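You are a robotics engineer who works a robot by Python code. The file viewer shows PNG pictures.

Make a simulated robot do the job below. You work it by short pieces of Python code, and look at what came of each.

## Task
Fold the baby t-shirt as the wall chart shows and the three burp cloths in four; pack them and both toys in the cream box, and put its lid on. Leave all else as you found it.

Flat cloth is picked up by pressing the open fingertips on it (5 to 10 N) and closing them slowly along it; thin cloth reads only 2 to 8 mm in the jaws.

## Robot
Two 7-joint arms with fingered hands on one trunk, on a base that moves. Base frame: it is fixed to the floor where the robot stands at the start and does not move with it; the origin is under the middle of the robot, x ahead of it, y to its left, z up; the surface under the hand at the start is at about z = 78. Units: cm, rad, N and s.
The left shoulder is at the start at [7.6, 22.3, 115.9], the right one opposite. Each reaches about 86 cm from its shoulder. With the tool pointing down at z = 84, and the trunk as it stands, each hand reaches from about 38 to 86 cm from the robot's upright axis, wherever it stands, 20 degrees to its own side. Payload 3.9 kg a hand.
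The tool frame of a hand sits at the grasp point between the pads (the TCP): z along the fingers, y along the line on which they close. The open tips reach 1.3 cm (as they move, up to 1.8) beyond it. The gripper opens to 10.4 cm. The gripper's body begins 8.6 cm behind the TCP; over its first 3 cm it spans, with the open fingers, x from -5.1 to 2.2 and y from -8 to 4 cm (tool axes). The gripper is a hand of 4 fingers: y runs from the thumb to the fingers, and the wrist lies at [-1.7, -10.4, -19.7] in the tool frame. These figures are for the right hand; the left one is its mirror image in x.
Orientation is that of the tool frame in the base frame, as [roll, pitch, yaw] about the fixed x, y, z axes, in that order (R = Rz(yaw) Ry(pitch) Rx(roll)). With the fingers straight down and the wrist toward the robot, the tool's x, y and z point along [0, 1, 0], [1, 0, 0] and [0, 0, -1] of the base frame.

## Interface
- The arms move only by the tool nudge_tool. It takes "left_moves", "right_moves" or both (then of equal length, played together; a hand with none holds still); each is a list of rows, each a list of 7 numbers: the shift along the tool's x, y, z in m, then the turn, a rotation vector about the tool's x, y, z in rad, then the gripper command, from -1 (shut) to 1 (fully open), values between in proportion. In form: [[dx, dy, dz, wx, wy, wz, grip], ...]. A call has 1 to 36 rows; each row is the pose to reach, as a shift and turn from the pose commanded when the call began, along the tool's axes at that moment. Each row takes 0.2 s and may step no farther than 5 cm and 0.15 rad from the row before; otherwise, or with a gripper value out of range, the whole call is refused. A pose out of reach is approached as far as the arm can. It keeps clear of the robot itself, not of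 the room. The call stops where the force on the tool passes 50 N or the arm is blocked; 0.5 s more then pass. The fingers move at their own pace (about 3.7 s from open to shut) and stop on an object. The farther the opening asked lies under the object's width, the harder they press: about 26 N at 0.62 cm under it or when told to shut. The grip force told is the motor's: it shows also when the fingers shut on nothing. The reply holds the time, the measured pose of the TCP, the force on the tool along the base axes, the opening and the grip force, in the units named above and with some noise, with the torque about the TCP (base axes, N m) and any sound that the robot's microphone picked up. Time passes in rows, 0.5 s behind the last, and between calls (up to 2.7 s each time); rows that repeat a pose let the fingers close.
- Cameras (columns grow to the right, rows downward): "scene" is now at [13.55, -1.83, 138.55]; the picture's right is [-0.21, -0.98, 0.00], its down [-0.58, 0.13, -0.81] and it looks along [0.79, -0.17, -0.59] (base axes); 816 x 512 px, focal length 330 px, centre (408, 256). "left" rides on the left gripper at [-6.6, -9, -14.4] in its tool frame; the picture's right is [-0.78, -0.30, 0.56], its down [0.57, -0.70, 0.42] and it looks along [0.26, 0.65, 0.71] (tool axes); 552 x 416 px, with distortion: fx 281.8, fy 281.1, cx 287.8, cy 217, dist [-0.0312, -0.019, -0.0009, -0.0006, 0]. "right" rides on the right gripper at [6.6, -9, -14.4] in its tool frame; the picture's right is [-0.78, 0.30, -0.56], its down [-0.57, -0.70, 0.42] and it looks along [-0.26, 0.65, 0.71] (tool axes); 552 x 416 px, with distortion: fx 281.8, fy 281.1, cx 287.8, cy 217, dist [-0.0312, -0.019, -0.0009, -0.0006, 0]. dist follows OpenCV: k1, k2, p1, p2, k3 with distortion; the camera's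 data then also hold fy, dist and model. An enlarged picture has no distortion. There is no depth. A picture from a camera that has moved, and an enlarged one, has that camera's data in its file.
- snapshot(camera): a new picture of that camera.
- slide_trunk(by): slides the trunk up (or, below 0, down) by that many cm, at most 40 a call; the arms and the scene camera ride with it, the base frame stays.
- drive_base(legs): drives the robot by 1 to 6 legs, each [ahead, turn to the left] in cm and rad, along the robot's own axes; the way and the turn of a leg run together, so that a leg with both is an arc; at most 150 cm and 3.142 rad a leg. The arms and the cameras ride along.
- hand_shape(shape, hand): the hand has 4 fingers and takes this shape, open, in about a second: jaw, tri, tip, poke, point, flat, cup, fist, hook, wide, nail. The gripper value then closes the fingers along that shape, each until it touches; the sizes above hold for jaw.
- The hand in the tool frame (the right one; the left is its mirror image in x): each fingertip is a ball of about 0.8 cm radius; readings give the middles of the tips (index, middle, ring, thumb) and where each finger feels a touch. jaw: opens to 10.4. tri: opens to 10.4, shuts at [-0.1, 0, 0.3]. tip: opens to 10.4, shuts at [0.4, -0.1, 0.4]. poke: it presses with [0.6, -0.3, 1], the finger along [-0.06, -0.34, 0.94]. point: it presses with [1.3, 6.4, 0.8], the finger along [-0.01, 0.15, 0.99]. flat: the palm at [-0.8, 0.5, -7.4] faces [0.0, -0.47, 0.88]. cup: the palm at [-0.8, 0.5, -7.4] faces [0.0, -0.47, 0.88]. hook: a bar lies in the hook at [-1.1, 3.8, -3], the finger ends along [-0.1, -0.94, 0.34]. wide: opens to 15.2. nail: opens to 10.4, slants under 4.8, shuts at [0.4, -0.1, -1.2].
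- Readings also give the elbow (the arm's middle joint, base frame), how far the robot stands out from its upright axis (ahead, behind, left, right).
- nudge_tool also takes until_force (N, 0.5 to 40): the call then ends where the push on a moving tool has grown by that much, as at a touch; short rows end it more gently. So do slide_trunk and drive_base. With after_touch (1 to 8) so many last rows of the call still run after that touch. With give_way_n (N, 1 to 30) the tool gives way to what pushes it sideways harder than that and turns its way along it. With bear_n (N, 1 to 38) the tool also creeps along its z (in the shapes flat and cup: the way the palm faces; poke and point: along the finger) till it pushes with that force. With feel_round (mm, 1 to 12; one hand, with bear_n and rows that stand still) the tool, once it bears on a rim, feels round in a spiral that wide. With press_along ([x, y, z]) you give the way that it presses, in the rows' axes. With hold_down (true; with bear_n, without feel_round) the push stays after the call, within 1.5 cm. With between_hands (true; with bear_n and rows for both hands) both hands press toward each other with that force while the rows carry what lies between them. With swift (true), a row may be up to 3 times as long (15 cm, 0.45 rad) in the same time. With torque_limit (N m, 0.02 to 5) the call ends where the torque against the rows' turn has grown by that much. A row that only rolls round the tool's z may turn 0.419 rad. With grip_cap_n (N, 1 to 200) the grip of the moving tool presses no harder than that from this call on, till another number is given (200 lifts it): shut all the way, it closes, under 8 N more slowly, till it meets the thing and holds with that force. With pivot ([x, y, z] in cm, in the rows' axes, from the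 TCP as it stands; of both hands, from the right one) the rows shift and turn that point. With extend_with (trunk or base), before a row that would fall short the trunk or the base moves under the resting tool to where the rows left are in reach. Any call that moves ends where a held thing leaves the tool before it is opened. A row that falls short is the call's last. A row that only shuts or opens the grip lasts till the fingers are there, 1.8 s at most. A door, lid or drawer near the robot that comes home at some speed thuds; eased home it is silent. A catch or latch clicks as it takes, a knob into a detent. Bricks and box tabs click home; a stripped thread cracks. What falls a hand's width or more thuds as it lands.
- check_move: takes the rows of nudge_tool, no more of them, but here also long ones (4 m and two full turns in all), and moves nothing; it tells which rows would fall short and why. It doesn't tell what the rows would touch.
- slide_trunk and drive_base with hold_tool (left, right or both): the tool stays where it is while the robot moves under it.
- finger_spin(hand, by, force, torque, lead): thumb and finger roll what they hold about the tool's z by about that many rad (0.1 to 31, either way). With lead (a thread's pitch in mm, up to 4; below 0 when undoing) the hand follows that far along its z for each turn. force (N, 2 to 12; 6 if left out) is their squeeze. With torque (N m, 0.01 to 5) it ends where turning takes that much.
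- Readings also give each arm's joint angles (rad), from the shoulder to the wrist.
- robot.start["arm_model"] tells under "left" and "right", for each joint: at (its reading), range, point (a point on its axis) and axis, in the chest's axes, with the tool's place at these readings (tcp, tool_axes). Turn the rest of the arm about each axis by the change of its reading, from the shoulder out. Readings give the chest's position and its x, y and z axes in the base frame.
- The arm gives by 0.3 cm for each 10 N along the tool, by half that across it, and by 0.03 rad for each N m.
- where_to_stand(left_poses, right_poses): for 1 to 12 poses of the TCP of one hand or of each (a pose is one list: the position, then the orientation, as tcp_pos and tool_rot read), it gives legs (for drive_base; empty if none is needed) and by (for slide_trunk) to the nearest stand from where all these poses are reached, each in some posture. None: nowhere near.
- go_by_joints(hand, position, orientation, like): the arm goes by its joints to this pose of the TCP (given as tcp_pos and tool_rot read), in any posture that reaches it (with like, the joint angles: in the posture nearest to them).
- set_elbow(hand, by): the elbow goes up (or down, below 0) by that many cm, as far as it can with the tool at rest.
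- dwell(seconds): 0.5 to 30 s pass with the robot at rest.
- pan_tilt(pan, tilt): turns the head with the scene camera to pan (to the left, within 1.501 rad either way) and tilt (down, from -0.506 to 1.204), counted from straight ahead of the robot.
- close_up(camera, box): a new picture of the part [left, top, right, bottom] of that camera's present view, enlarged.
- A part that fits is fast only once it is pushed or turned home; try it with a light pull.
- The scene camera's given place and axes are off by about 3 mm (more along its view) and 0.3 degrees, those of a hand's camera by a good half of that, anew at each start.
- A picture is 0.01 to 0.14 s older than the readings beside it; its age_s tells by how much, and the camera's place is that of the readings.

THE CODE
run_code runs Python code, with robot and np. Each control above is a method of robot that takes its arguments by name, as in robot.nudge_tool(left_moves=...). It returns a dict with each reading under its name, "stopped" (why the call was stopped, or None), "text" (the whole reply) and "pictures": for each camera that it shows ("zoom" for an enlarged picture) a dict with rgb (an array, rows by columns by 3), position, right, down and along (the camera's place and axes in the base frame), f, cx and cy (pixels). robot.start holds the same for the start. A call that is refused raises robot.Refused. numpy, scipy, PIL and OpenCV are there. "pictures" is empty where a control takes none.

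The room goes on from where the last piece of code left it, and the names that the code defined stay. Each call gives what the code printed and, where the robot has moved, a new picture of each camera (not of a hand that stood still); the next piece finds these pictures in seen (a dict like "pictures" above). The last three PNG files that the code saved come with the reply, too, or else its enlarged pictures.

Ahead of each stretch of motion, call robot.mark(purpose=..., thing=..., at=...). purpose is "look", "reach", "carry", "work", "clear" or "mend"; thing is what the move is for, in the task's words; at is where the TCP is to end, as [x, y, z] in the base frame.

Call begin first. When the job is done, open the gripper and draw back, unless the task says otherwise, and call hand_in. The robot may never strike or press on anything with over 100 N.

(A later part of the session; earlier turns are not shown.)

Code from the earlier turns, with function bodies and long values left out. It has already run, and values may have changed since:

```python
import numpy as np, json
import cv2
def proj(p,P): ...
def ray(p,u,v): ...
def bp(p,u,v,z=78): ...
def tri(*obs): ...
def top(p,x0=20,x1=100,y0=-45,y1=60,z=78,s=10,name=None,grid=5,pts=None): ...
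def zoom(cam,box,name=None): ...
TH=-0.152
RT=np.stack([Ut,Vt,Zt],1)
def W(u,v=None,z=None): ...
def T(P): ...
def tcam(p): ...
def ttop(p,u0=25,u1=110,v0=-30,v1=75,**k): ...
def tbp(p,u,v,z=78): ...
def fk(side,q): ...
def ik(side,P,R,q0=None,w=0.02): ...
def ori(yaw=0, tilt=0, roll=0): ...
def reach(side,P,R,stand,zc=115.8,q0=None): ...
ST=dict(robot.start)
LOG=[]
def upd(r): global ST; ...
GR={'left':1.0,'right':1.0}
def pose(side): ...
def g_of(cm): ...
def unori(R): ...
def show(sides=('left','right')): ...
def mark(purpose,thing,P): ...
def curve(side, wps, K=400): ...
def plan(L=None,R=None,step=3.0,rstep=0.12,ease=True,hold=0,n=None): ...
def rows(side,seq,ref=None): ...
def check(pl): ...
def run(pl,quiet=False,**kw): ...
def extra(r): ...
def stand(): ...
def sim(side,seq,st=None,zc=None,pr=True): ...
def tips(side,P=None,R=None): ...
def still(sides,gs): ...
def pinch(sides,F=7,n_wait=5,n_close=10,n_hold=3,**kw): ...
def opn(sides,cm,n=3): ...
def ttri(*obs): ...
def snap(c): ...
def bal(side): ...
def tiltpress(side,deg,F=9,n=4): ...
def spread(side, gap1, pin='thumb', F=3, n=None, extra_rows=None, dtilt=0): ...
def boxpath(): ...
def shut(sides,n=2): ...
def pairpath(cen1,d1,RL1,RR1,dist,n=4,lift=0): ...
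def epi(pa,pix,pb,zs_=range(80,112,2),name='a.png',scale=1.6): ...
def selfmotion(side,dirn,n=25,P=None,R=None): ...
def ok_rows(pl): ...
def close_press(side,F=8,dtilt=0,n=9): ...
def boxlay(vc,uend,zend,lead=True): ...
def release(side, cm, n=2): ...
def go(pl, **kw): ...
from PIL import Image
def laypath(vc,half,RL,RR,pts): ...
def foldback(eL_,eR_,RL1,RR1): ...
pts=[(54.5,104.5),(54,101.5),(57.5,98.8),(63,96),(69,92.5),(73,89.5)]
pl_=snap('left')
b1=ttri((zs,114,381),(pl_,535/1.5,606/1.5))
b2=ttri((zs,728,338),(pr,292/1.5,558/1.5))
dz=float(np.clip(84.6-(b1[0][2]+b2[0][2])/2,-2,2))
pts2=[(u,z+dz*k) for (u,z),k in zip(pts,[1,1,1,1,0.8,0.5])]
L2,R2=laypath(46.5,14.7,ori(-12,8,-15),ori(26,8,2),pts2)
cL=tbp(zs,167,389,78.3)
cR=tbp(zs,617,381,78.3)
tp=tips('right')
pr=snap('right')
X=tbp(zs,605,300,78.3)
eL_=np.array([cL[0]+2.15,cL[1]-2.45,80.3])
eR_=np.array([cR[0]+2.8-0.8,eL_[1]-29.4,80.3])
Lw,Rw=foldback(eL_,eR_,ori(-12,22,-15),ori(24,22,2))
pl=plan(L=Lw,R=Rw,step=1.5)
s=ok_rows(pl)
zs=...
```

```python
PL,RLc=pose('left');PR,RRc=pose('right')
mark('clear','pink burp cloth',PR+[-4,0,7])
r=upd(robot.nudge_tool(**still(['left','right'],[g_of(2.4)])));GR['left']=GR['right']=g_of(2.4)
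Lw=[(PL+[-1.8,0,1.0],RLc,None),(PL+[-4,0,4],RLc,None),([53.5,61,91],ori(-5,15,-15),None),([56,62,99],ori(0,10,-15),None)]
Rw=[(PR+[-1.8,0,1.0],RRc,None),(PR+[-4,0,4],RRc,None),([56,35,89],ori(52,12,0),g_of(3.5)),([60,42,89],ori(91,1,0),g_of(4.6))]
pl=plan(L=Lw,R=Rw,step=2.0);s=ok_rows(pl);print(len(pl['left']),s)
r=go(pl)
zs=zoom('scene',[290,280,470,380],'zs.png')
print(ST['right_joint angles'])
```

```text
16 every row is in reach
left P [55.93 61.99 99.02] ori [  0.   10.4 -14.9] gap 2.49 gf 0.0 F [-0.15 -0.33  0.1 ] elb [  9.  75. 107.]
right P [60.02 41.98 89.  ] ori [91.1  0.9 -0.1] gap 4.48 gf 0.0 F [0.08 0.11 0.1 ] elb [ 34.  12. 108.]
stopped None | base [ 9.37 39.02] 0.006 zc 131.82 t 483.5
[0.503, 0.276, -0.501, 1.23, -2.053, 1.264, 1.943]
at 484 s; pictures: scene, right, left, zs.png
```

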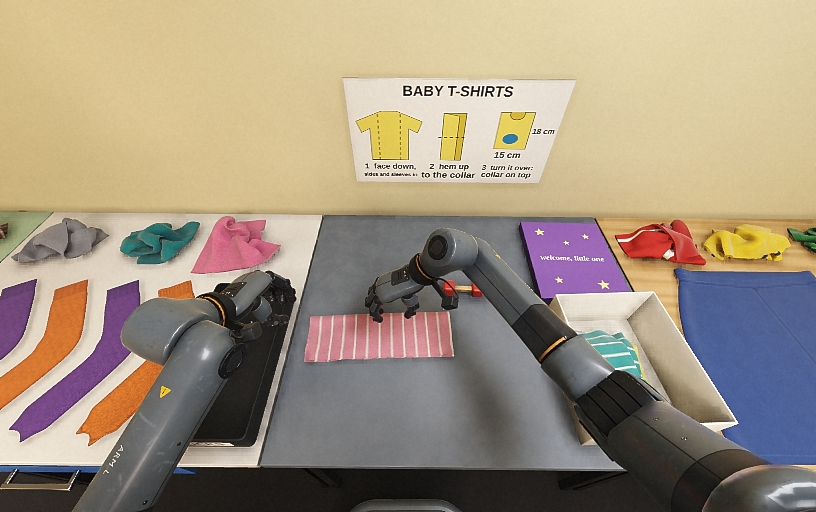

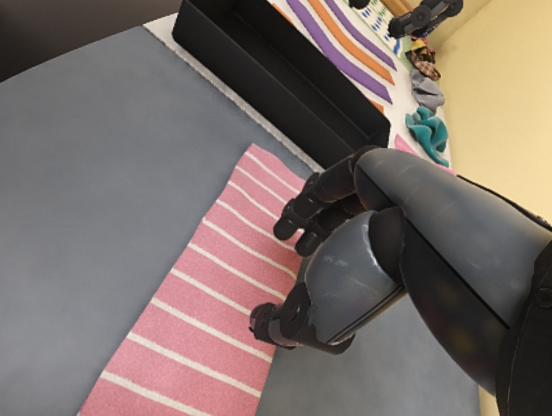

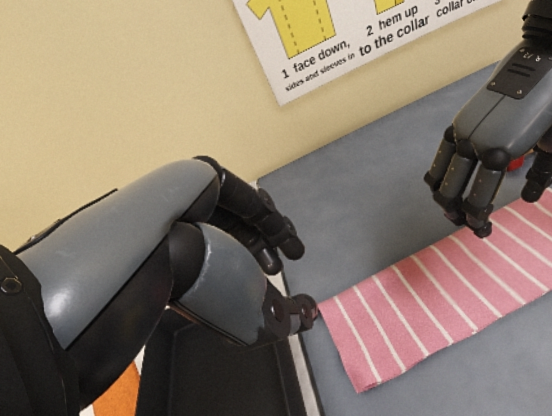

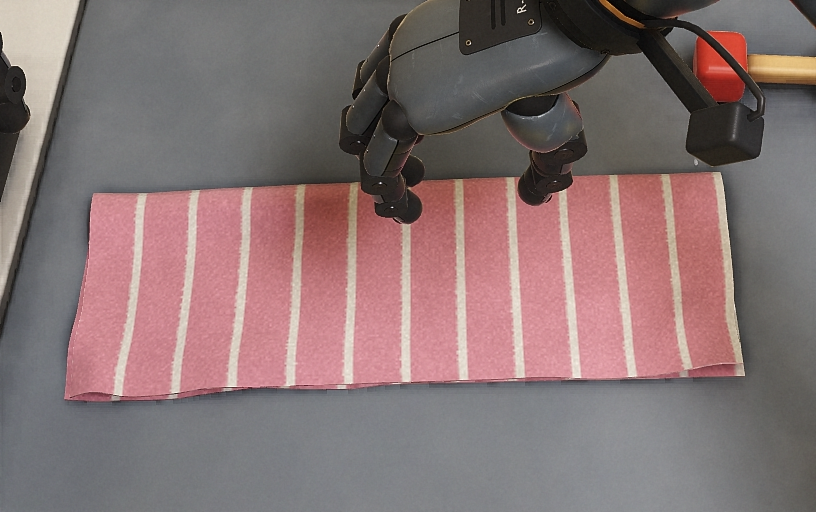

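```python
c=[tbp(zs,x,y,z) for x,y,z in [(65,399,78.6),(92,194,79.3),(720,172,79.3),(744,375,78.6)]]
print(np.round(c,2));mid=np.mean(c,0);print(mid)
d=(c[0]+c[1]-c[2]-c[3]);yw=np.degrees(np.arctan2(d[1],d[0]));print(yw)
tp=tips('right')
offs=[(tbp(zs,x,y,tp[i][2])-tp[i]) for i,x,y in [(0,406,208),(1,409,170),(3,534,189)]];print(np.round(offs,2));off=np.mean(offs,0)
C=mid-off*[0.85,1,0];C[2]=79.9;Rp=ori(yw,1,0);print(C)
mark('reach','pink burp cloth',C)
r=run(plan(R=[(C+[0,-0.6,4],Rp,g_of(5.3)),(C,Rp,None)],step=1.8))
r=upd(robot.nudge_tool(**still(['right'],[GR['right']]*6),bear_n=8));show(['right']);bal('right')
zs=zoom('scene',[330,290,440,370],'zs.png')
```

```text
[[54.58 63.37 78.6 ]
 [66.28 64.15 79.3 ]
 [67.82 28.65 79.3 ]
 [55.98 28.27 78.6 ]]
[61.165 46.11  78.95 ]
92.38459378165838
[[0.88 0.37 0.  ]
 [1.12 0.45 0.  ]
 [1.01 0.49 0.  ]]
[60.31247212 45.67042961 79.9       ]
right P [60.3  45.73 79.84] ori [92.   1.5  0.1] gap 5.24 gf 0.0 F [0.12 0.52 0.2 ] elb [ 35.  17. 109.]
stopped None | base [ 9.37 39.02] 0.006 zc 131.74 t 485.5
right P [60.36 45.85 79.47] ori [91.9  1.1 -0. ] gap 5.35 gf 0.0 F [-0.9  -0.74  8.4 ] elb [ 35.  17. 109.]
stopped None | base [ 9.37 39.02] 0.006 zc 131.76 t 487.1
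right Fz 8.4 centre of push in tool x,y [ 0.1 -4. ] {} [[1.06, 3.45, 0.37], [-1.11, 3.43, 0.39], [-3.28, 3.45, 0.12], [-0.09, -3.64, 0.35]]
at 487 s; pictures: scene, right, zs.png
```

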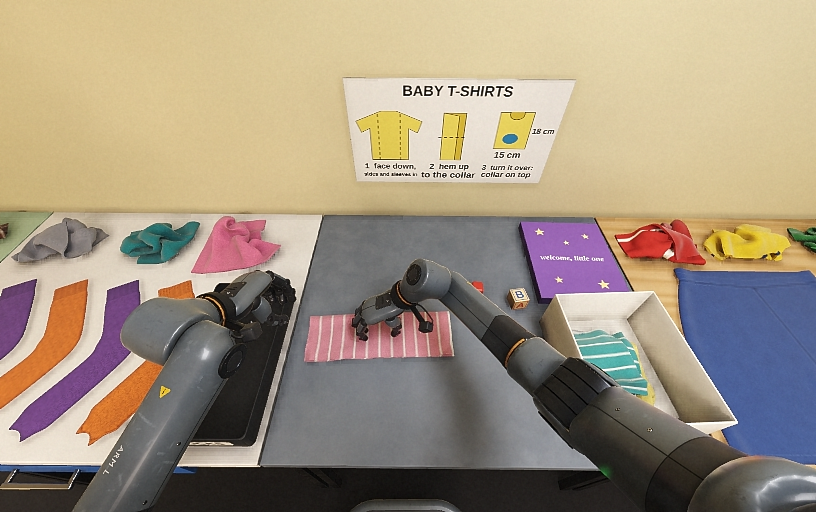

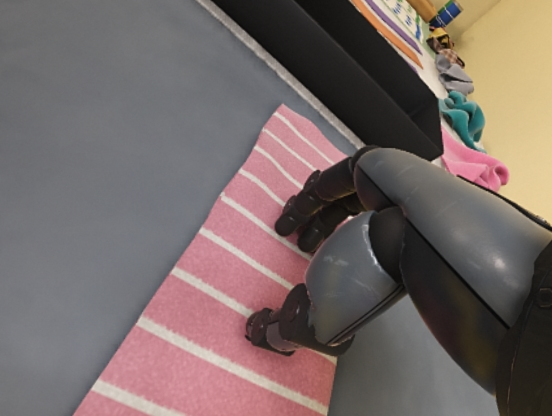

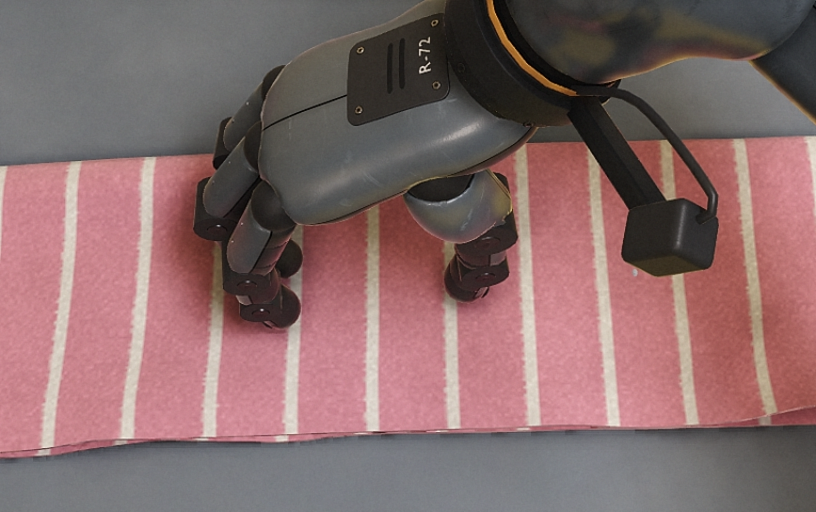

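```python
mark('work','pink burp cloth',C)
a=float(np.radians(1.7))
r=upd(robot.nudge_tool(right_moves=[[0,0,0,a,0,0,GR['right']]]*4,bear_n=8));show(['right']);bal('right')
P_,R_=pose('right');F=np.array(ST['right_wrist_force'])@RT;M=np.array(ST['right_moment'])@RT;cy=(R_.T@(np.array([-M[1],M[0],0])/F[2]*100))[1]
if abs(cy)<2.9:
    close_press('right',8,float(np.clip(cy*0.45,-1,1)),n=10)
    zs=zoom('scene',[290,280,470,380],'zs.png')
```

```text
right P [60.4  45.88 79.44] ori [92.5  0.  -0.2] gap 5.24 gf 0.1 F [-1.12  0.03  7.  ] elb [ 35.  17. 109.]
stopped None | base [ 9.37 39.02] 0.006 zc 131.76 t 488.1
right Fz 7.0 centre of push in tool x,y [0.2 1.8] {} [[1.06, 3.45, 0.37], [-1.11, 3.43, 0.39], [-3.28, 3.45, 0.12], [-0.03, -3.37, 0.29]]
right P [60.37 45.95 79.4 ] ori [92.1  0.9 -0.2] gap 1.04 gf 26.2 F [-0.4   0.65  9.  ] elb [ 35.  17. 109.]
stopped None | base [ 9.37 39.02] 0.006 zc 131.76 t 492.5
right Fz 9.0 centre of push in tool x,y [0.  1.2] {} [[0.84, 1.17, 0.29], [-1.13, 1.55, 0.31], [-2.97, 0.91, -0.01], [-0.06, -0.26, -0.01]]
at 493 s; pictures: scene, right, zs.png
```

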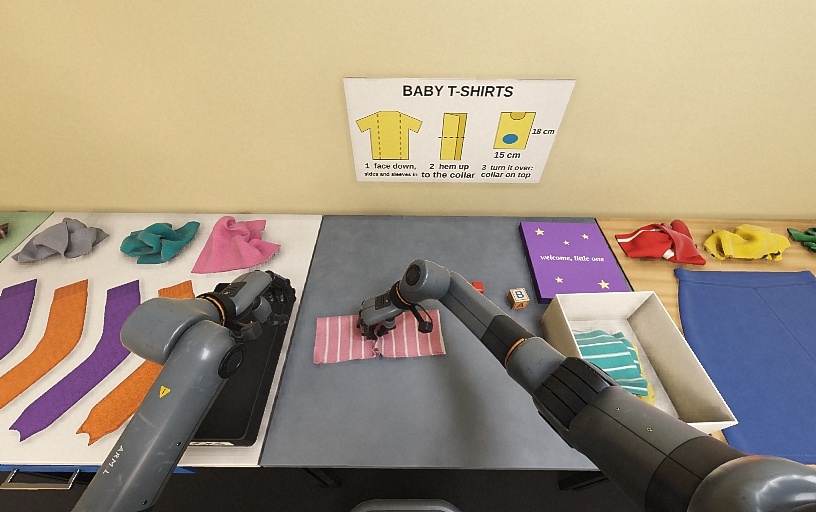

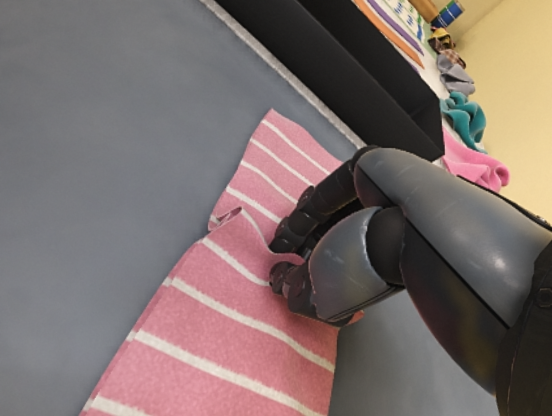

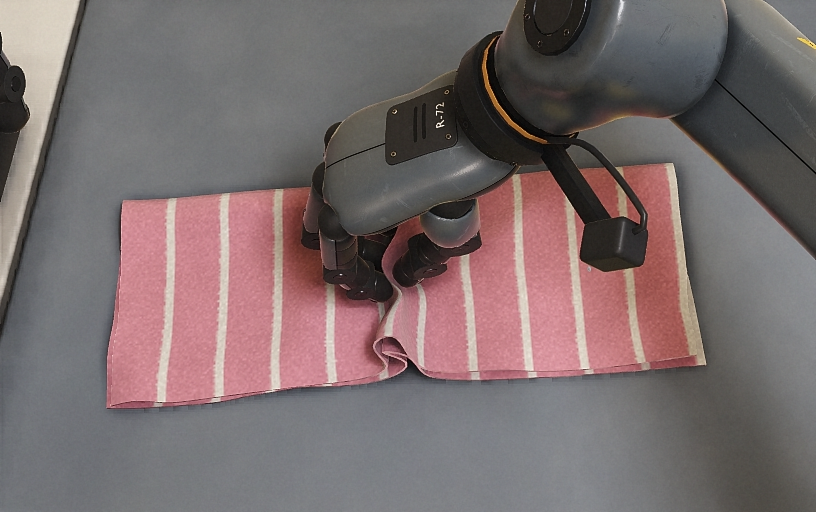

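```python
PR,RRc=pose('right')
bl=boxlay(-4.0,47.0,86.6)
w=[(PR+[0,0,5],ori(92,0),None),(PR+[0,0,14],ori(88,0),None),([61,38,103],ori(55,0),None)]
out=[([44.9,-4.0,88],ori(2,0),None),([46.3,-4,92],ori(2,0),None),([51,-1,98],ori(2,0),None)]
print(ST['right_joint angles'])
print(ok_rows(plan(R=w+bl[:1],step=2.4))[:300]);print(ok_rows(plan(R=w+bl+out,step=2.4))[:300])
sim('right',[(p,r) for p,r,g in w+bl])
```

```text
[0.586, 0.112, -0.585, 0.787, -1.99, 1.03, 1.705]
every row is in reach
every row is in reach
right [60. 46. 84.] err 0.0 elb [ 35.  15. 109.] wr [ 62.  36. 104.] ext 56.1 q [ 0.6  0.2 -0.6  1.  -2.   1.1  1.9]
right [60. 46. 93.] err 0.0 elb [ 36.  13. 110.] wr [ 62.  35. 113.] ext 51.5 q [ 0.6  0.3 -0.6  1.3 -2.1  1.3  2.2]
right [ 61  38 103] err 0.0 elb [ 33.   7. 109.] wr [ 56.  28. 123.] ext 41.7 q [ 0.5  0.4 -0.3  1.8 -2.3  1.4  2.8]
right [ 62  20 108] err 2.2 elb [ 26.  13. 104.] wr [ 51.  15. 127.] ext 34.9 q [ 0.2  0.1  0.3  2.1 -2.8  1.7  3. ]
right [ 70   2 108] err 0.0 elb [ 31.   7. 109.] wr [ 60.  -0. 128.] ext 45.7 q [ 0.4  0.4  0.5  1.7 -2.7  1.6  2.8]
right [ 72.  -4. 104.] err 0.0 elb [ 32.   5. 110.] wr [ 61.  -6. 124.] ext 50.1 q [ 0.4  0.4  0.6  1.4 -2.7  1.5  2.6]
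right [ 69.  -4. 100.] err 0.0 elb [ 28.   6. 107.] wr [ 58.  -6. 119.] ext 48.5 q [ 0.3  0.3  0.6  1.5 -2.7  1.4  2.6]
right [63. -4. 96.] err 0.0 elb [ 21.   8. 104.] wr [ 51.  -6. 115.] ext 44.3 q [ 0.1  0.2  0.7  1.7 -2.6  1.3  2.5]
right [56. -4. 94.] err 0.0 elb [ 14.  11. 103.] wr [ 43.  -6. 112.] ext 40.7 q [-0.1  0.1  0.7  1.8 -2.4  1.2  2.4]
right [51. -4. 90.] err 0.0 elb [ 11.  13. 104.] wr [ 39.  -6. 108.] ext 40.2 q [-0.3  0.1  0.7  1.8 -2.4  1.2  2.3]
right [47. -4. 87.] err 0.0 elb [  8.  14. 104.] wr [ 37.  -6. 106.] ext 40.1 q [-0.3  0.1  0.7  1.9 -2.4  1.2  2.3]
at 493 s; pictures: scene
```

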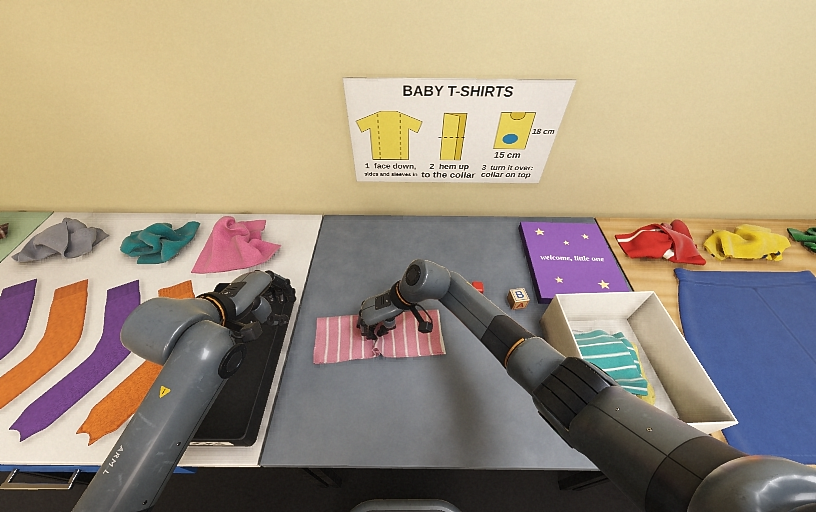

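```python
w=[(PR+[0,0,5],ori(92,0),None),(PR+[0,0,14],ori(88,0),None),([62,38,103],ori(58,0),None),([66,20,107],ori(22,0),None),([70,2,108],ori(3,0),None)]
pl=plan(R=w,step=2.4);s=ok_rows(pl);print(len(pl['right']),s)
mark('carry','pink burp cloth',[47,-4,86.6])
if s.startswith('every'):
    r=run(pl);print(ST['right_joint angles'])
    zs=zoom('scene',[500,190,700,340],'zs.png');zr=zoom('right',[120,195,360,385],'zr.png')
```

```text
29 every row is in reach
right P [ 70.11   2.05 107.84] ori [ 2.9 -0.  -0.6] gap 0.67 gf 26.1 F [ 0.21 -0.07 -0.3 ] elb [ 29.  -1. 112.]
stopped None | base [ 9.37 39.02] 0.006 zc 131.84 t 498.8
[0.349, 0.649, 0.288, 1.606, -2.47, 1.463, 2.983]
at 500 s; pictures: scene, right, zs.png, zr.png
```

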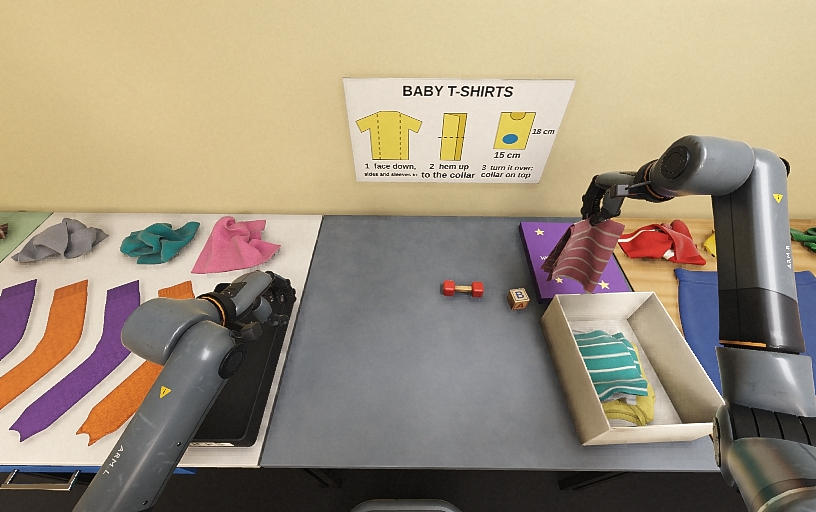

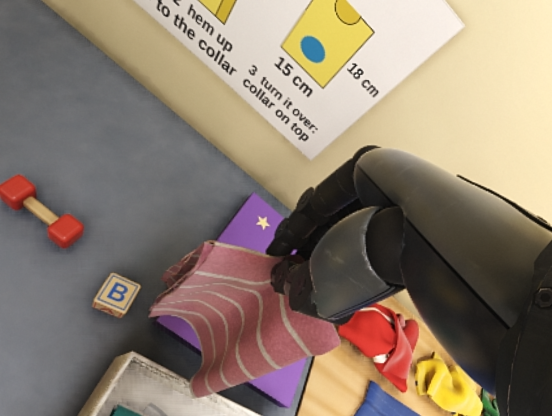

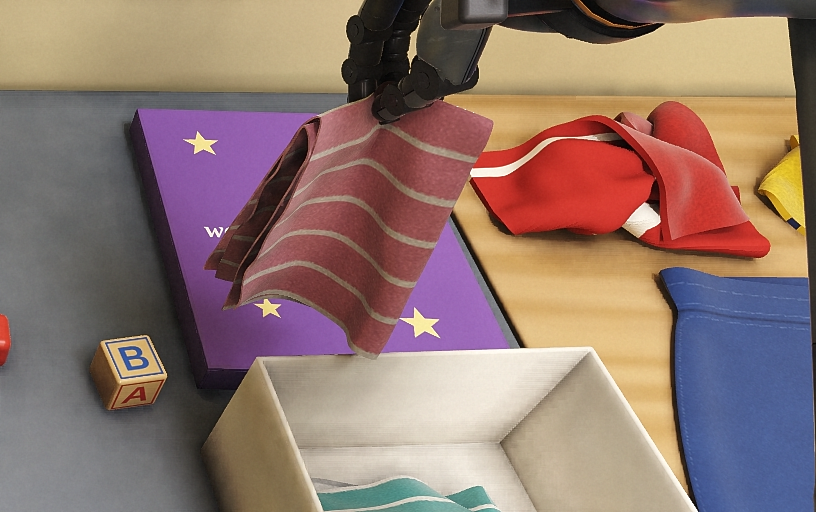

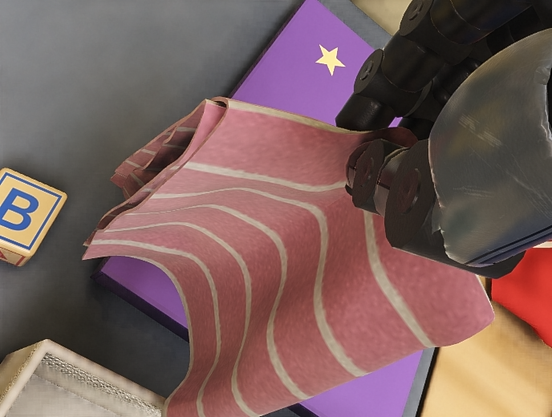

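```python
pr=snap('right');zs=zoom('scene',[500,190,700,340],'zs.png')
print(ttri((zs,375,358),(pr,197,398)),ttri((zs,223,309),(zr,83,259)),ttri((zs,205,268),(zr,111,178)),ttri((zs,492,122),(zr,494,318)),ttri((zs,318,117),(zr,213,99)))
```

```text
(array([63.74, -1.25, 92.71]), array([0.37, 0.37])) (array([68.14,  6.74, 91.55]), array([0.69, 0.69])) (array([71.33,  7.69, 92.27]), array([0.34, 0.34])) (array([ 66.93,  -1.03, 110.67]), array([0.12, 0.12])) (array([ 68.26,   7.43, 109.42]), array([0.29, 0.29]))
at 500 s; pictures: zs.png
```

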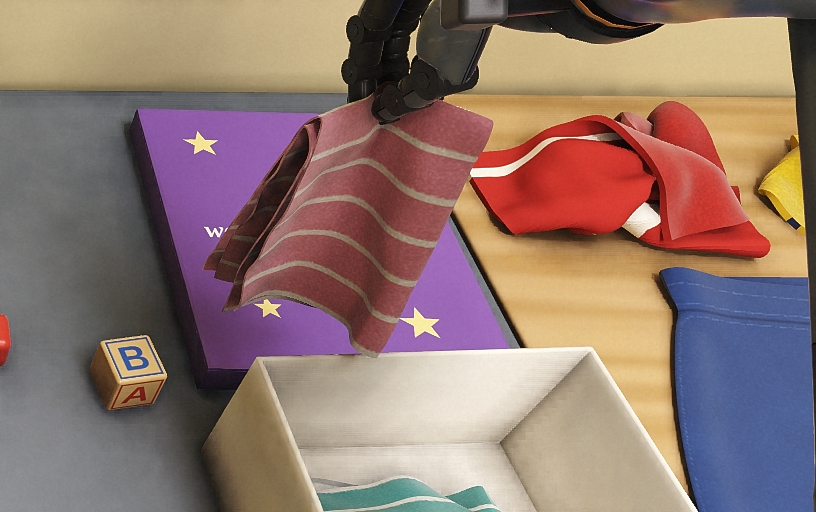

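```python
vc=-4.2
w=[([75,-2.5,106.5],ori(3,0),None),([74.5,vc,103],ori(3,0),None),([70,vc,100],ori(3,2),None),([63,vc,96.7],ori(3,6),None),([56,vc,93.7],ori(3,8),None),([51,vc,90.2],ori(3,5),None),([47,vc,86.8],ori(3,0),None)]
pl=plan(R=w,step=2.2);s=ok_rows(pl);print(len(pl['right']),s)
if s.startswith('every'):
    r=run(pl);print(ST['right_joint angles'])
    zs=zoom('scene',[540,280,750,450],'zs.png')
```

```text
22 every row is in reach
right P [46.92 -4.23 86.82] ori [ 3.2 -0.1  0.2] gap 0.67 gf 25.8 F [ 0.21 -0.07 -0.1 ] elb [  4.   5. 108.]
stopped None | base [ 9.37 39.02] 0.006 zc 131.83 t 504.9
[-0.489, 0.393, 0.476, 1.806, -2.206, 0.995, 2.503]
at 505 s; pictures: scene, right, zs.png
```

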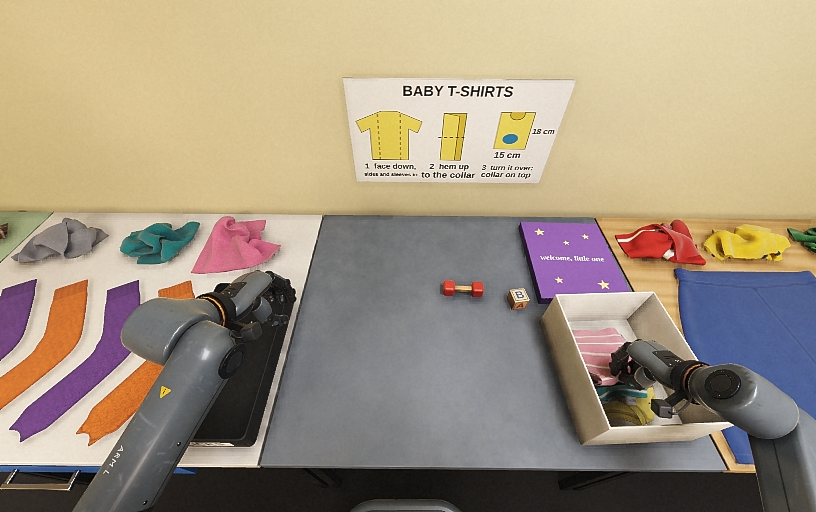

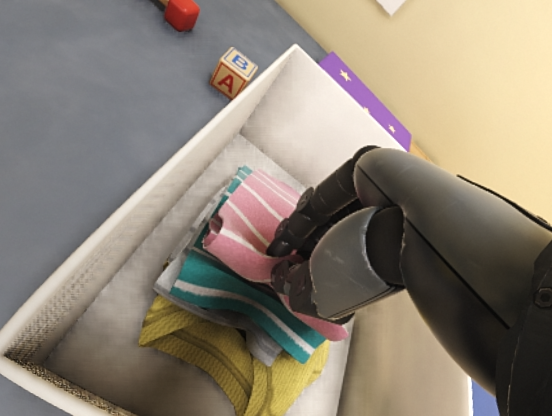

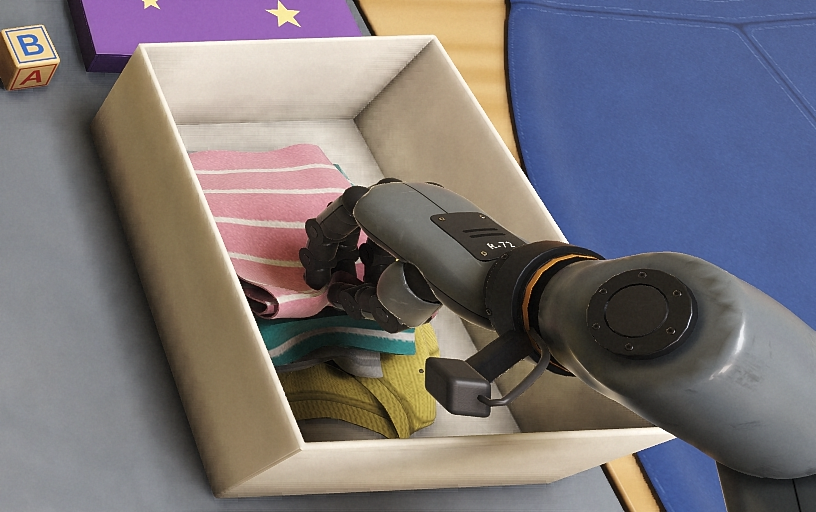

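```python
PR,RRc=pose('right')
r=run(plan(R=[([46.2,-4.2,85.5],RRc,None)],step=0.8))
mark('clear','pink burp cloth',[52,0,102])
release('right',3.0)
w=[([44.5,-4.2,87.6],RRc,None),([46.0,-4.2,92],RRc,None),([52,2,102],ori(15,0,0),None)]
r=go(plan(R=w,step=2.2))
zs=zoom('scene',[540,280,750,450],'zs.png')
print(ST['stands out'],ST['right_joint angles'])
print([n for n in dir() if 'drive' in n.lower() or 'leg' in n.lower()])
```

```text
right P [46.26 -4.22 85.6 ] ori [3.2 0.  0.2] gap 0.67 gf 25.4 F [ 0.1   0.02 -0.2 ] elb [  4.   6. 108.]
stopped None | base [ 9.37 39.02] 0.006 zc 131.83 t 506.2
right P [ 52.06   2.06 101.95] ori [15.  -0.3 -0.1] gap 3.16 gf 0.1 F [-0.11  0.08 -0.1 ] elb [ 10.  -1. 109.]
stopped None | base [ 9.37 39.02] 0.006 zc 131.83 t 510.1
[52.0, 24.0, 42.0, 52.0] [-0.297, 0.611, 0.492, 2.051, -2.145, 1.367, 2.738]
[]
at 510 s; pictures: scene, right, zs.png
```

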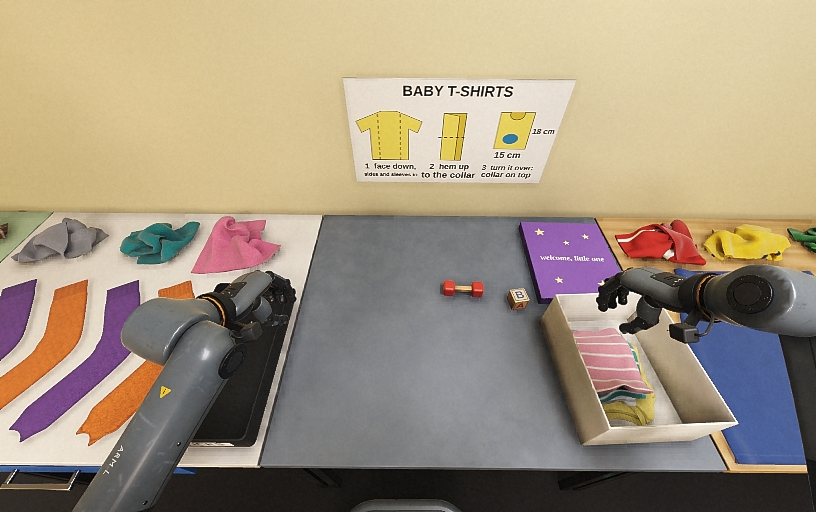

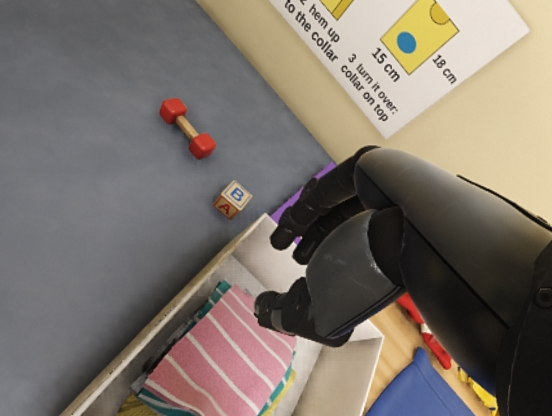

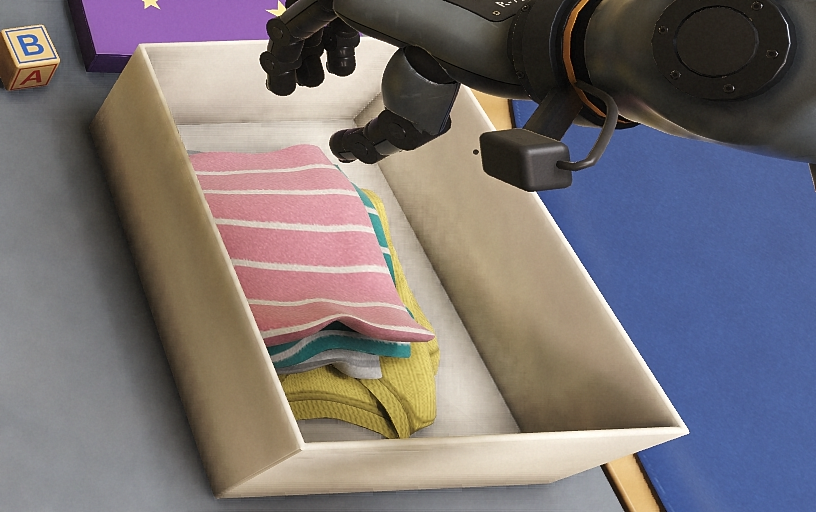

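```python
zs=zoom('scene',[250,420,700,512],'zs.png')
im=zs['rgb'].astype(float);Image.fromarray(np.clip((im/255)**0.5*255*1.2,0,255).astype('uint8')).save('zs.png')
p0=robot.start['pictures']['scene'];im=p0['rgb'].astype(float);Image.fromarray(np.clip((im/255)**0.6*255,0,255).astype('uint8')).save('p0.png')
print({k:v for k,v in robot.start.items() if k not in('pictures','arm_model','text')}.keys())
```

```text
dict_keys(['stopped', 'clock', 'left_tcp_pos', 'left_tool_rot', 'left_wrist_force', 'left_moment', 'left_finger_gap', 'left_gripper_force', 'left_shape', 'left_fingertips', 'left_joint angles', 'left_elbow', 'right_tcp_pos', 'right_tool_rot', 'right_wrist_force', 'right_moment', 'right_finger_gap', 'right_gripper_force', 'right_shape', 'right_fingertips', 'right_joint angles', 'right_elbow', 'trunk travel left (down, up)', 'robot x, y, heading', 'stands out', 'chest position', 'chest axes', 'head pan, tilt'])
at 510 s; pictures: zs.png, p0.png
```

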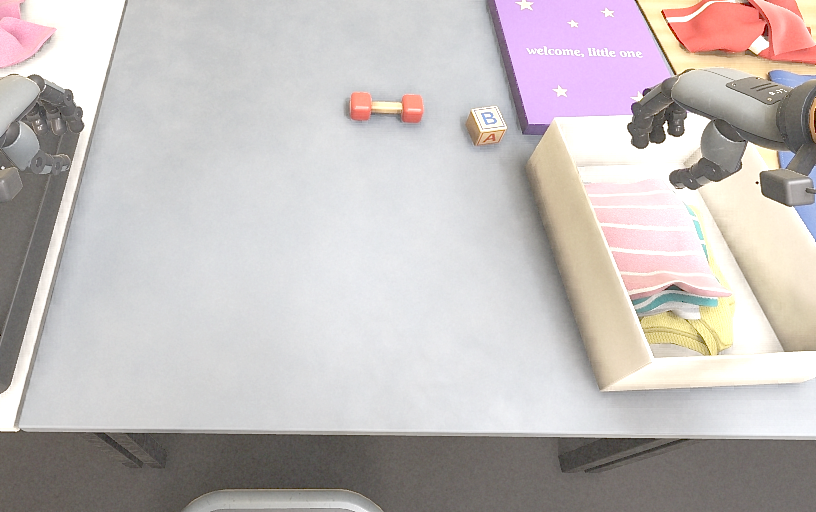

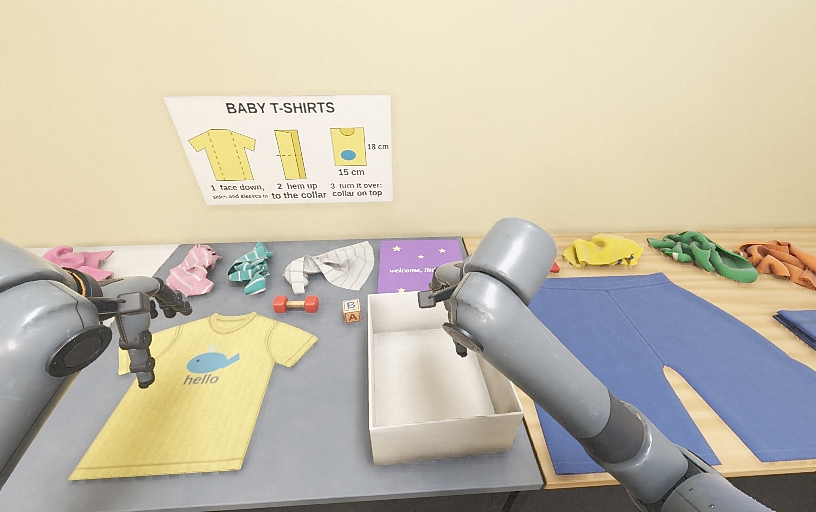

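```python
for n,x,y in [('R leg foot a',560,456),('R leg foot b',562,472),('R leg c',582,470),('R leg2',600,470),('L leg',140,467),('L leg b',165,467),('L leg c',165,452)]:
    print(n,tbp(zs,x,y,0).round(1))
for z in (15,25,30): print('base front',z,tbp(zs,283,489,z).round(1),tbp(zs,183,511,z).round(1),tbp(zs,383,511,z).round(1))
last=None
for s_ in LOG:
    b=s_.get('robot x, y, heading')
    if b is not None and (last is None or np.abs(np.array(b)-last).max()>0.3):
        print(s_['clock'],T([b[0],b[1],0])[:2].round(1),round(b[2]-TH,3),s_['stands out']);last=np.array(b)
print(ST['trunk travel left (down, up)'])
```

```text
R leg foot a [ 41.3 -19.    0. ]
R leg foot b [ 38.5 -18.6   0. ]
R leg c [ 38.8 -22.9   0. ]
R leg2 [ 38.8 -26.7   0. ]
L leg [39.1 69.9  0. ]
L leg b [39.1 64.7  0. ]
L leg c [41.7 65.   0. ]
base front 15 [34.1 39.7 15. ] [30.8 58.  15. ] [31.  21.5 15. ]
base front 25 [33.3 39.7 25. ] [30.2 56.6 25. ] [30.3 22.8 25. ]
base front 30 [32.8 39.7 30. ] [29.9 55.9 30. ] [30.  23.4 30. ]
1.4 [0.2 0.1] 0.152 [58.0, 24.0, 49.0, 44.0]
12.3 [ 4.8 39.8] -0.008 [58.0, 24.0, 49.0, 44.0]
15.3 [ 4.5 40.1] 0.297 [58.0, 24.0, 49.0, 44.0]
146.5 [ 4.9 39.7] -0.352 [51.0, 24.0, 52.0, 40.0]
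166.3 [ 9.4 39. ] 0.005 [66.0, 24.0, 52.0, 47.0]
[-77.1, 16.9]
at 510 s; pictures: none, as the robot has not moved
```

```python
def legs_end(st,legs):
    u,v,h=st
    for a,t in legs:
        if abs(t)<1e-6: u+=a*np.cos(h);v+=a*np.sin(h)
        else:
            Rr=a/t;u+=Rr*(np.sin(h+t)-np.sin(h));v+=Rr*(np.cos(h)-np.cos(h+t));h+=t
    return np.round([u,v,h],2)
legs=[[-3,1.40],[-44.8,0],[0,-1.406],[9.5,0]]
print(legs_end(stand(),legs[:2]),legs_end(stand(),legs))
PL,_=pose('left')
mark('reach','toys',PL+[0,-46,0])
r=upd(robot.drive_base(legs=legs));show(['left','right']);print(r['text'][:300])
```

```text
[-0.08 -6.96  1.41] [ 9.42 -6.96  0.  ]
left P [55.72 14.26 99.04] ori [ -0.8  10.  -15. ] gap 2.49 gf 0.0 F [ 0.06 -0.4   0.5 ] elb [  9.  28. 107.]
right P [ 50.85 -45.56 101.97] ori [14.  -0.2 -0.1] gap 3.16 gf 0.1 F [ 0.25  0.34 -0.4 ] elb [  9. -48. 109.]
stopped None | base [ 9.06 -7.64] -0.012 zc 131.83 t 521.1
clock: 521.1
left_tcp_pos: [57.24, 5.66, 99.04]
left_tool_rot: [2.961, 0.258, 1.358]
left_wrist_force: [0.0, -0.4, 0.5]
left_moment: [0.06, 0.05, 0.04]
left_finger_gap: 2.49
left_gripper_force: 0.0
left_shape: jaw
left_fingertips: [[-0.93, 1.97, 0.35], [1.1, 1.88, 0.33], [3.11, 1.94, -0.05], [-0.03,
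at 521 s; pictures: scene, right, left
```

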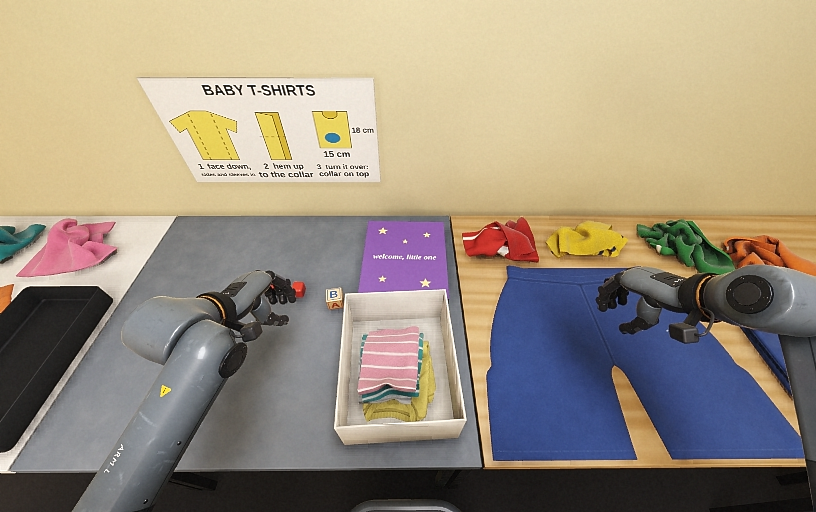

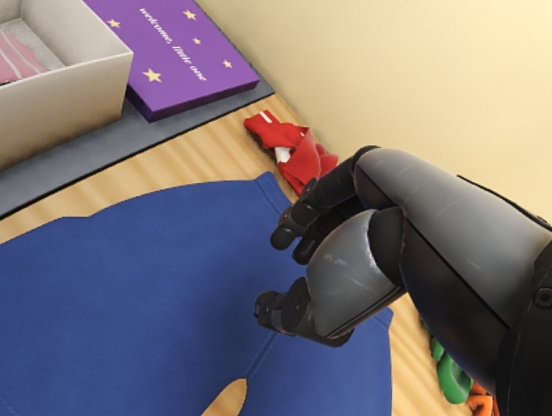

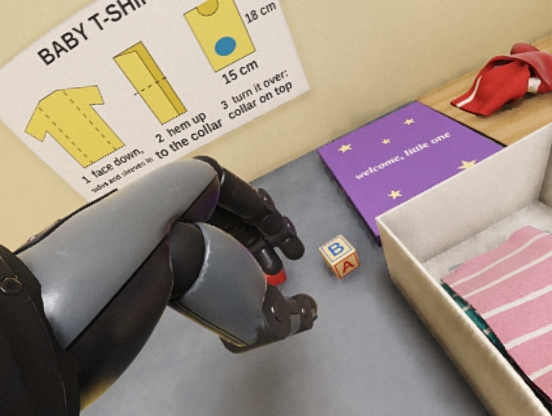

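```python
zb=zoom('scene',[300,275,500,455],'zb.png');zlid=zoom('scene',[340,205,500,305],'zlid.png');zt=zoom('scene',[280,270,360,320],'zt.png')
```

```text
at 521 s; pictures: zb.png, zlid.png, zt.png
```

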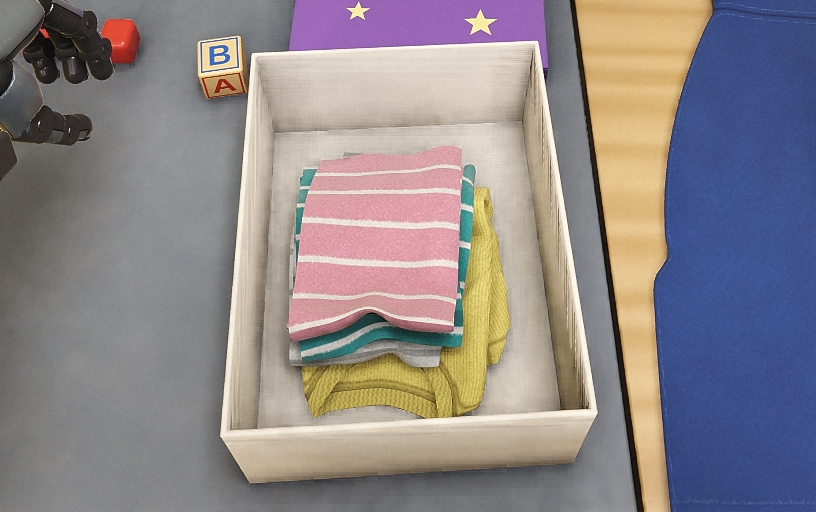

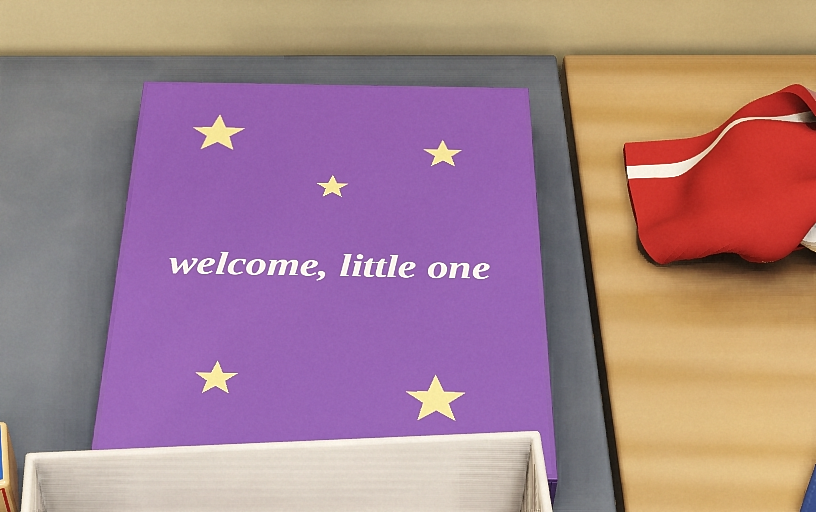

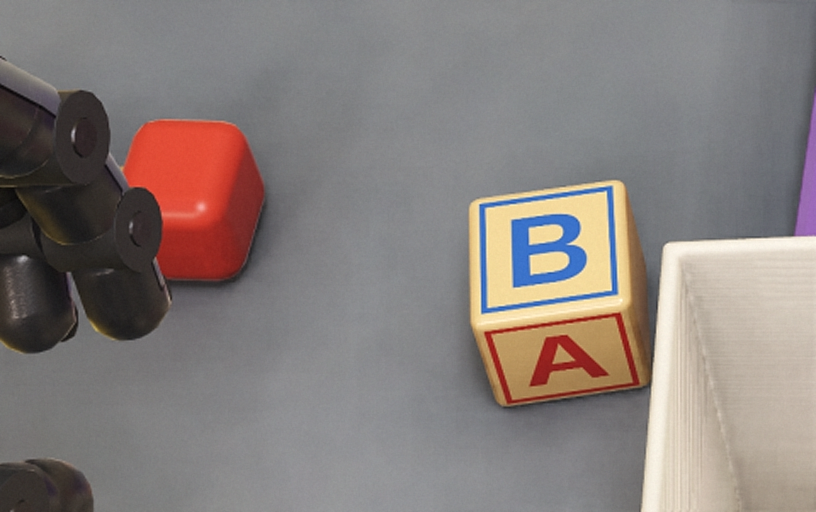

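```python
zl=zoom('left',[295,220,385,290],'zl.png');zl2=zoom('left',[300,80,540,260],'zl2.png');zr=zoom('right',[80,0,340,200],'zr.png')
```

```text
at 521 s; pictures: zl.png, zl2.png, zr.png
```

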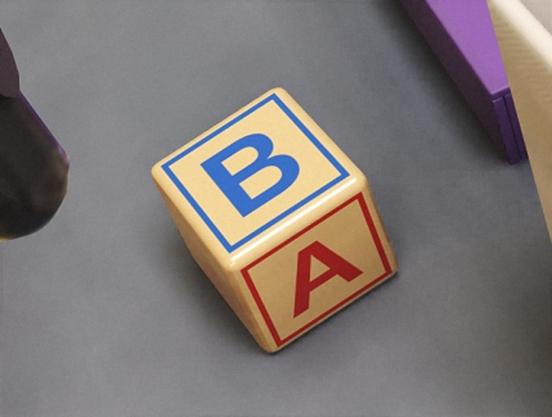

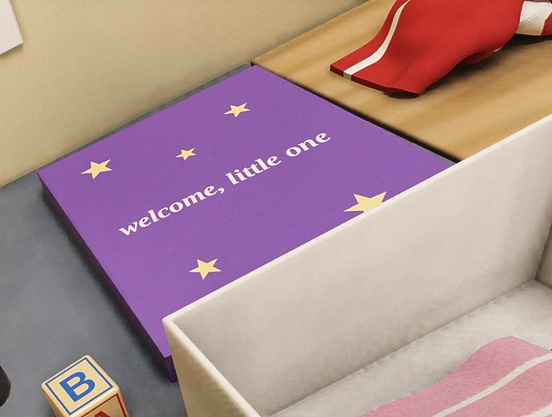

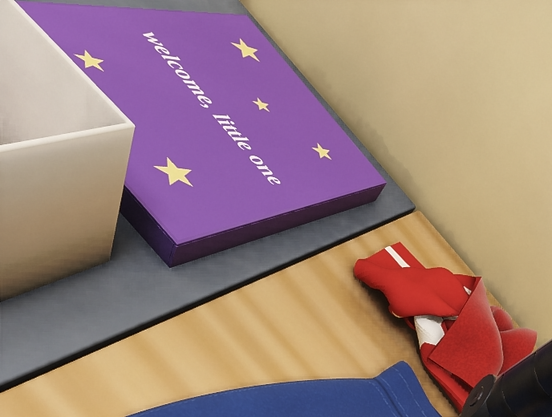

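```python
print('block bottom',tbp(zt,500,407,78).round(2),tbp(zt,651,386,78).round(2),'| left cam',tbp(zl,270,353,78).round(2),tbp(zl,398,272,78).round(2))
for n,a,b in [('tNL',(471,325),(228,270)),('tNR',(631,304),(365,180)),('tFR',(623,180),(281,86)),('tFL',(470,201),(151,168))]:
    print(n,ttri((zt,*a),(zl,*b)), tbp(zt,*a,82.2).round(2), tbp(zl,*b,82.2).round(2))
print('rim',[tbp(zb,x,y,89.8).round(2) for x,y in [(221,436),(598,414),(539,41),(251,53)]])
print('bottom',[tbp(zb,x,y,78).round(2) for x,y in [(249,484),(574,463)]])
print('floor',[tbp(zb,x,y,78.4).round(2) for x,y in [(275,133),(523,122),(560,408),(258,425)]])
print('shirt',[tbp(zb,x,y,79.5).round(2) for x,y in [(490,188),(500,250),(511,325),(500,364),(480,405)]])
print('cloths',[tbp(zb,x,y,84).round(2) for x,y in [(476,167),(464,345),(460,148),(455,332),(288,330),(322,162)]])
print('lid top',[tbp(zlid,x,y,81).round(2) for x,y in [(144,82),(528,88),(557,480),(92,449)]])
print('lid FL',ttri((zlid,144,82),(zl2,37,171)),'FR',ttri((zlid,528,88),(zr,385,183),(zl2,255,65)),'NR',ttri((zlid,557,480),(zr,176,244)))
print('right cam lid',tbp(zr,170,267,78).round(2),tbp(zr,379,200,78).round(2),'left cam lid',tbp(zl,510,165,78).round(2),tbp(zl2,44,192,78).round(2))
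print('red',tbp(zlid,624,145,79).round(1),tbp(zlid,645,262,78.5).round(1))
ttop(zb,34,70,-24,10,s=22,name='tb.png',z=80)
```

```text
block bottom [68.87 12.19 78.  ] [69.45  8.35 78.  ] | left cam [68.47 11.46 78.  ] [68.97  7.74 78.  ]
tNL (array([67.31, 11.57, 83.6 ]), array([0.32, 0.32])) [68.61 12.12 82.2 ] [68.03 11.47 82.2 ]
tNR (array([68.29,  7.9 , 83.04]), array([0.28, 0.28])) [69.18  8.21 82.2 ] [68.62  7.74 82.2 ]
tFR (array([71.93,  8.46, 83.14]), array([0.34, 0.34])) [73.01  8.87 82.2 ] [72.38  8.25 82.2 ]
tFL (array([71.16, 12.15, 83.41]), array([0.33, 0.33])) [72.4  12.71 82.2 ] [71.85 12.02 82.2 ]
rim [array([37.29,  4.59, 89.8 ]), array([ 38.24, -18.68,  89.8 ]), array([ 66.63, -17.54,  89.8 ]), array([65.74,  5.98, 89.8 ])]
bottom [array([37.1 ,  4.57, 78.  ]), array([ 38.13, -18.52,  78.  ])]
floor [array([64.97,  5.37, 78.4 ]), array([ 65.81, -17.  ,  78.4 ]), array([ 41.69, -17.85,  78.4 ]), array([40.83,  4.28, 78.4 ])]
shirt [array([ 58.8 , -13.57,  79.5 ]), array([ 53.34, -14.08,  79.5 ]), array([ 47.36, -14.56,  79.5 ]), array([ 44.51, -13.54,  79.5 ]), array([ 41.67, -11.91,  79.5 ])]
cloths [array([ 58.38, -12.2 ,  84.  ]), array([ 44.43, -10.72,  84.  ]), array([ 60.11, -10.96,  84.  ]), array([ 45.34, -10.11,  84.  ]), array([45.64,  1.88, 84.  ]), array([58.99,  0.29, 84.  ])]
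lid top [array([100.03,   3.64,  81.  ]), array([ 99.17, -20.4 ,  81.  ]), array([ 69.87, -19.42,  81.  ]), array([72.1 ,  4.47, 81.  ])]
lid FL (array([98.54,  3.17, 81.94]), array([0.42, 0.42])) FR (array([ 98.44, -20.7 ,  81.05]), array([0.59, 0.37, 0.34])) NR (array([ 69.77, -19.4 ,  80.66]), array([0.28, 0.28]))
right cam lid [ 69.4  -19.56  78.  ] [ 99.15 -20.94  78.  ] left cam lid [70.39  3.92 78.  ] [100.13   2.71  78.  ]
red [ 96.1 -26.3  79. ] [ 86.8 -26.4  78.5]
at 521 s; pictures: tb.png
```

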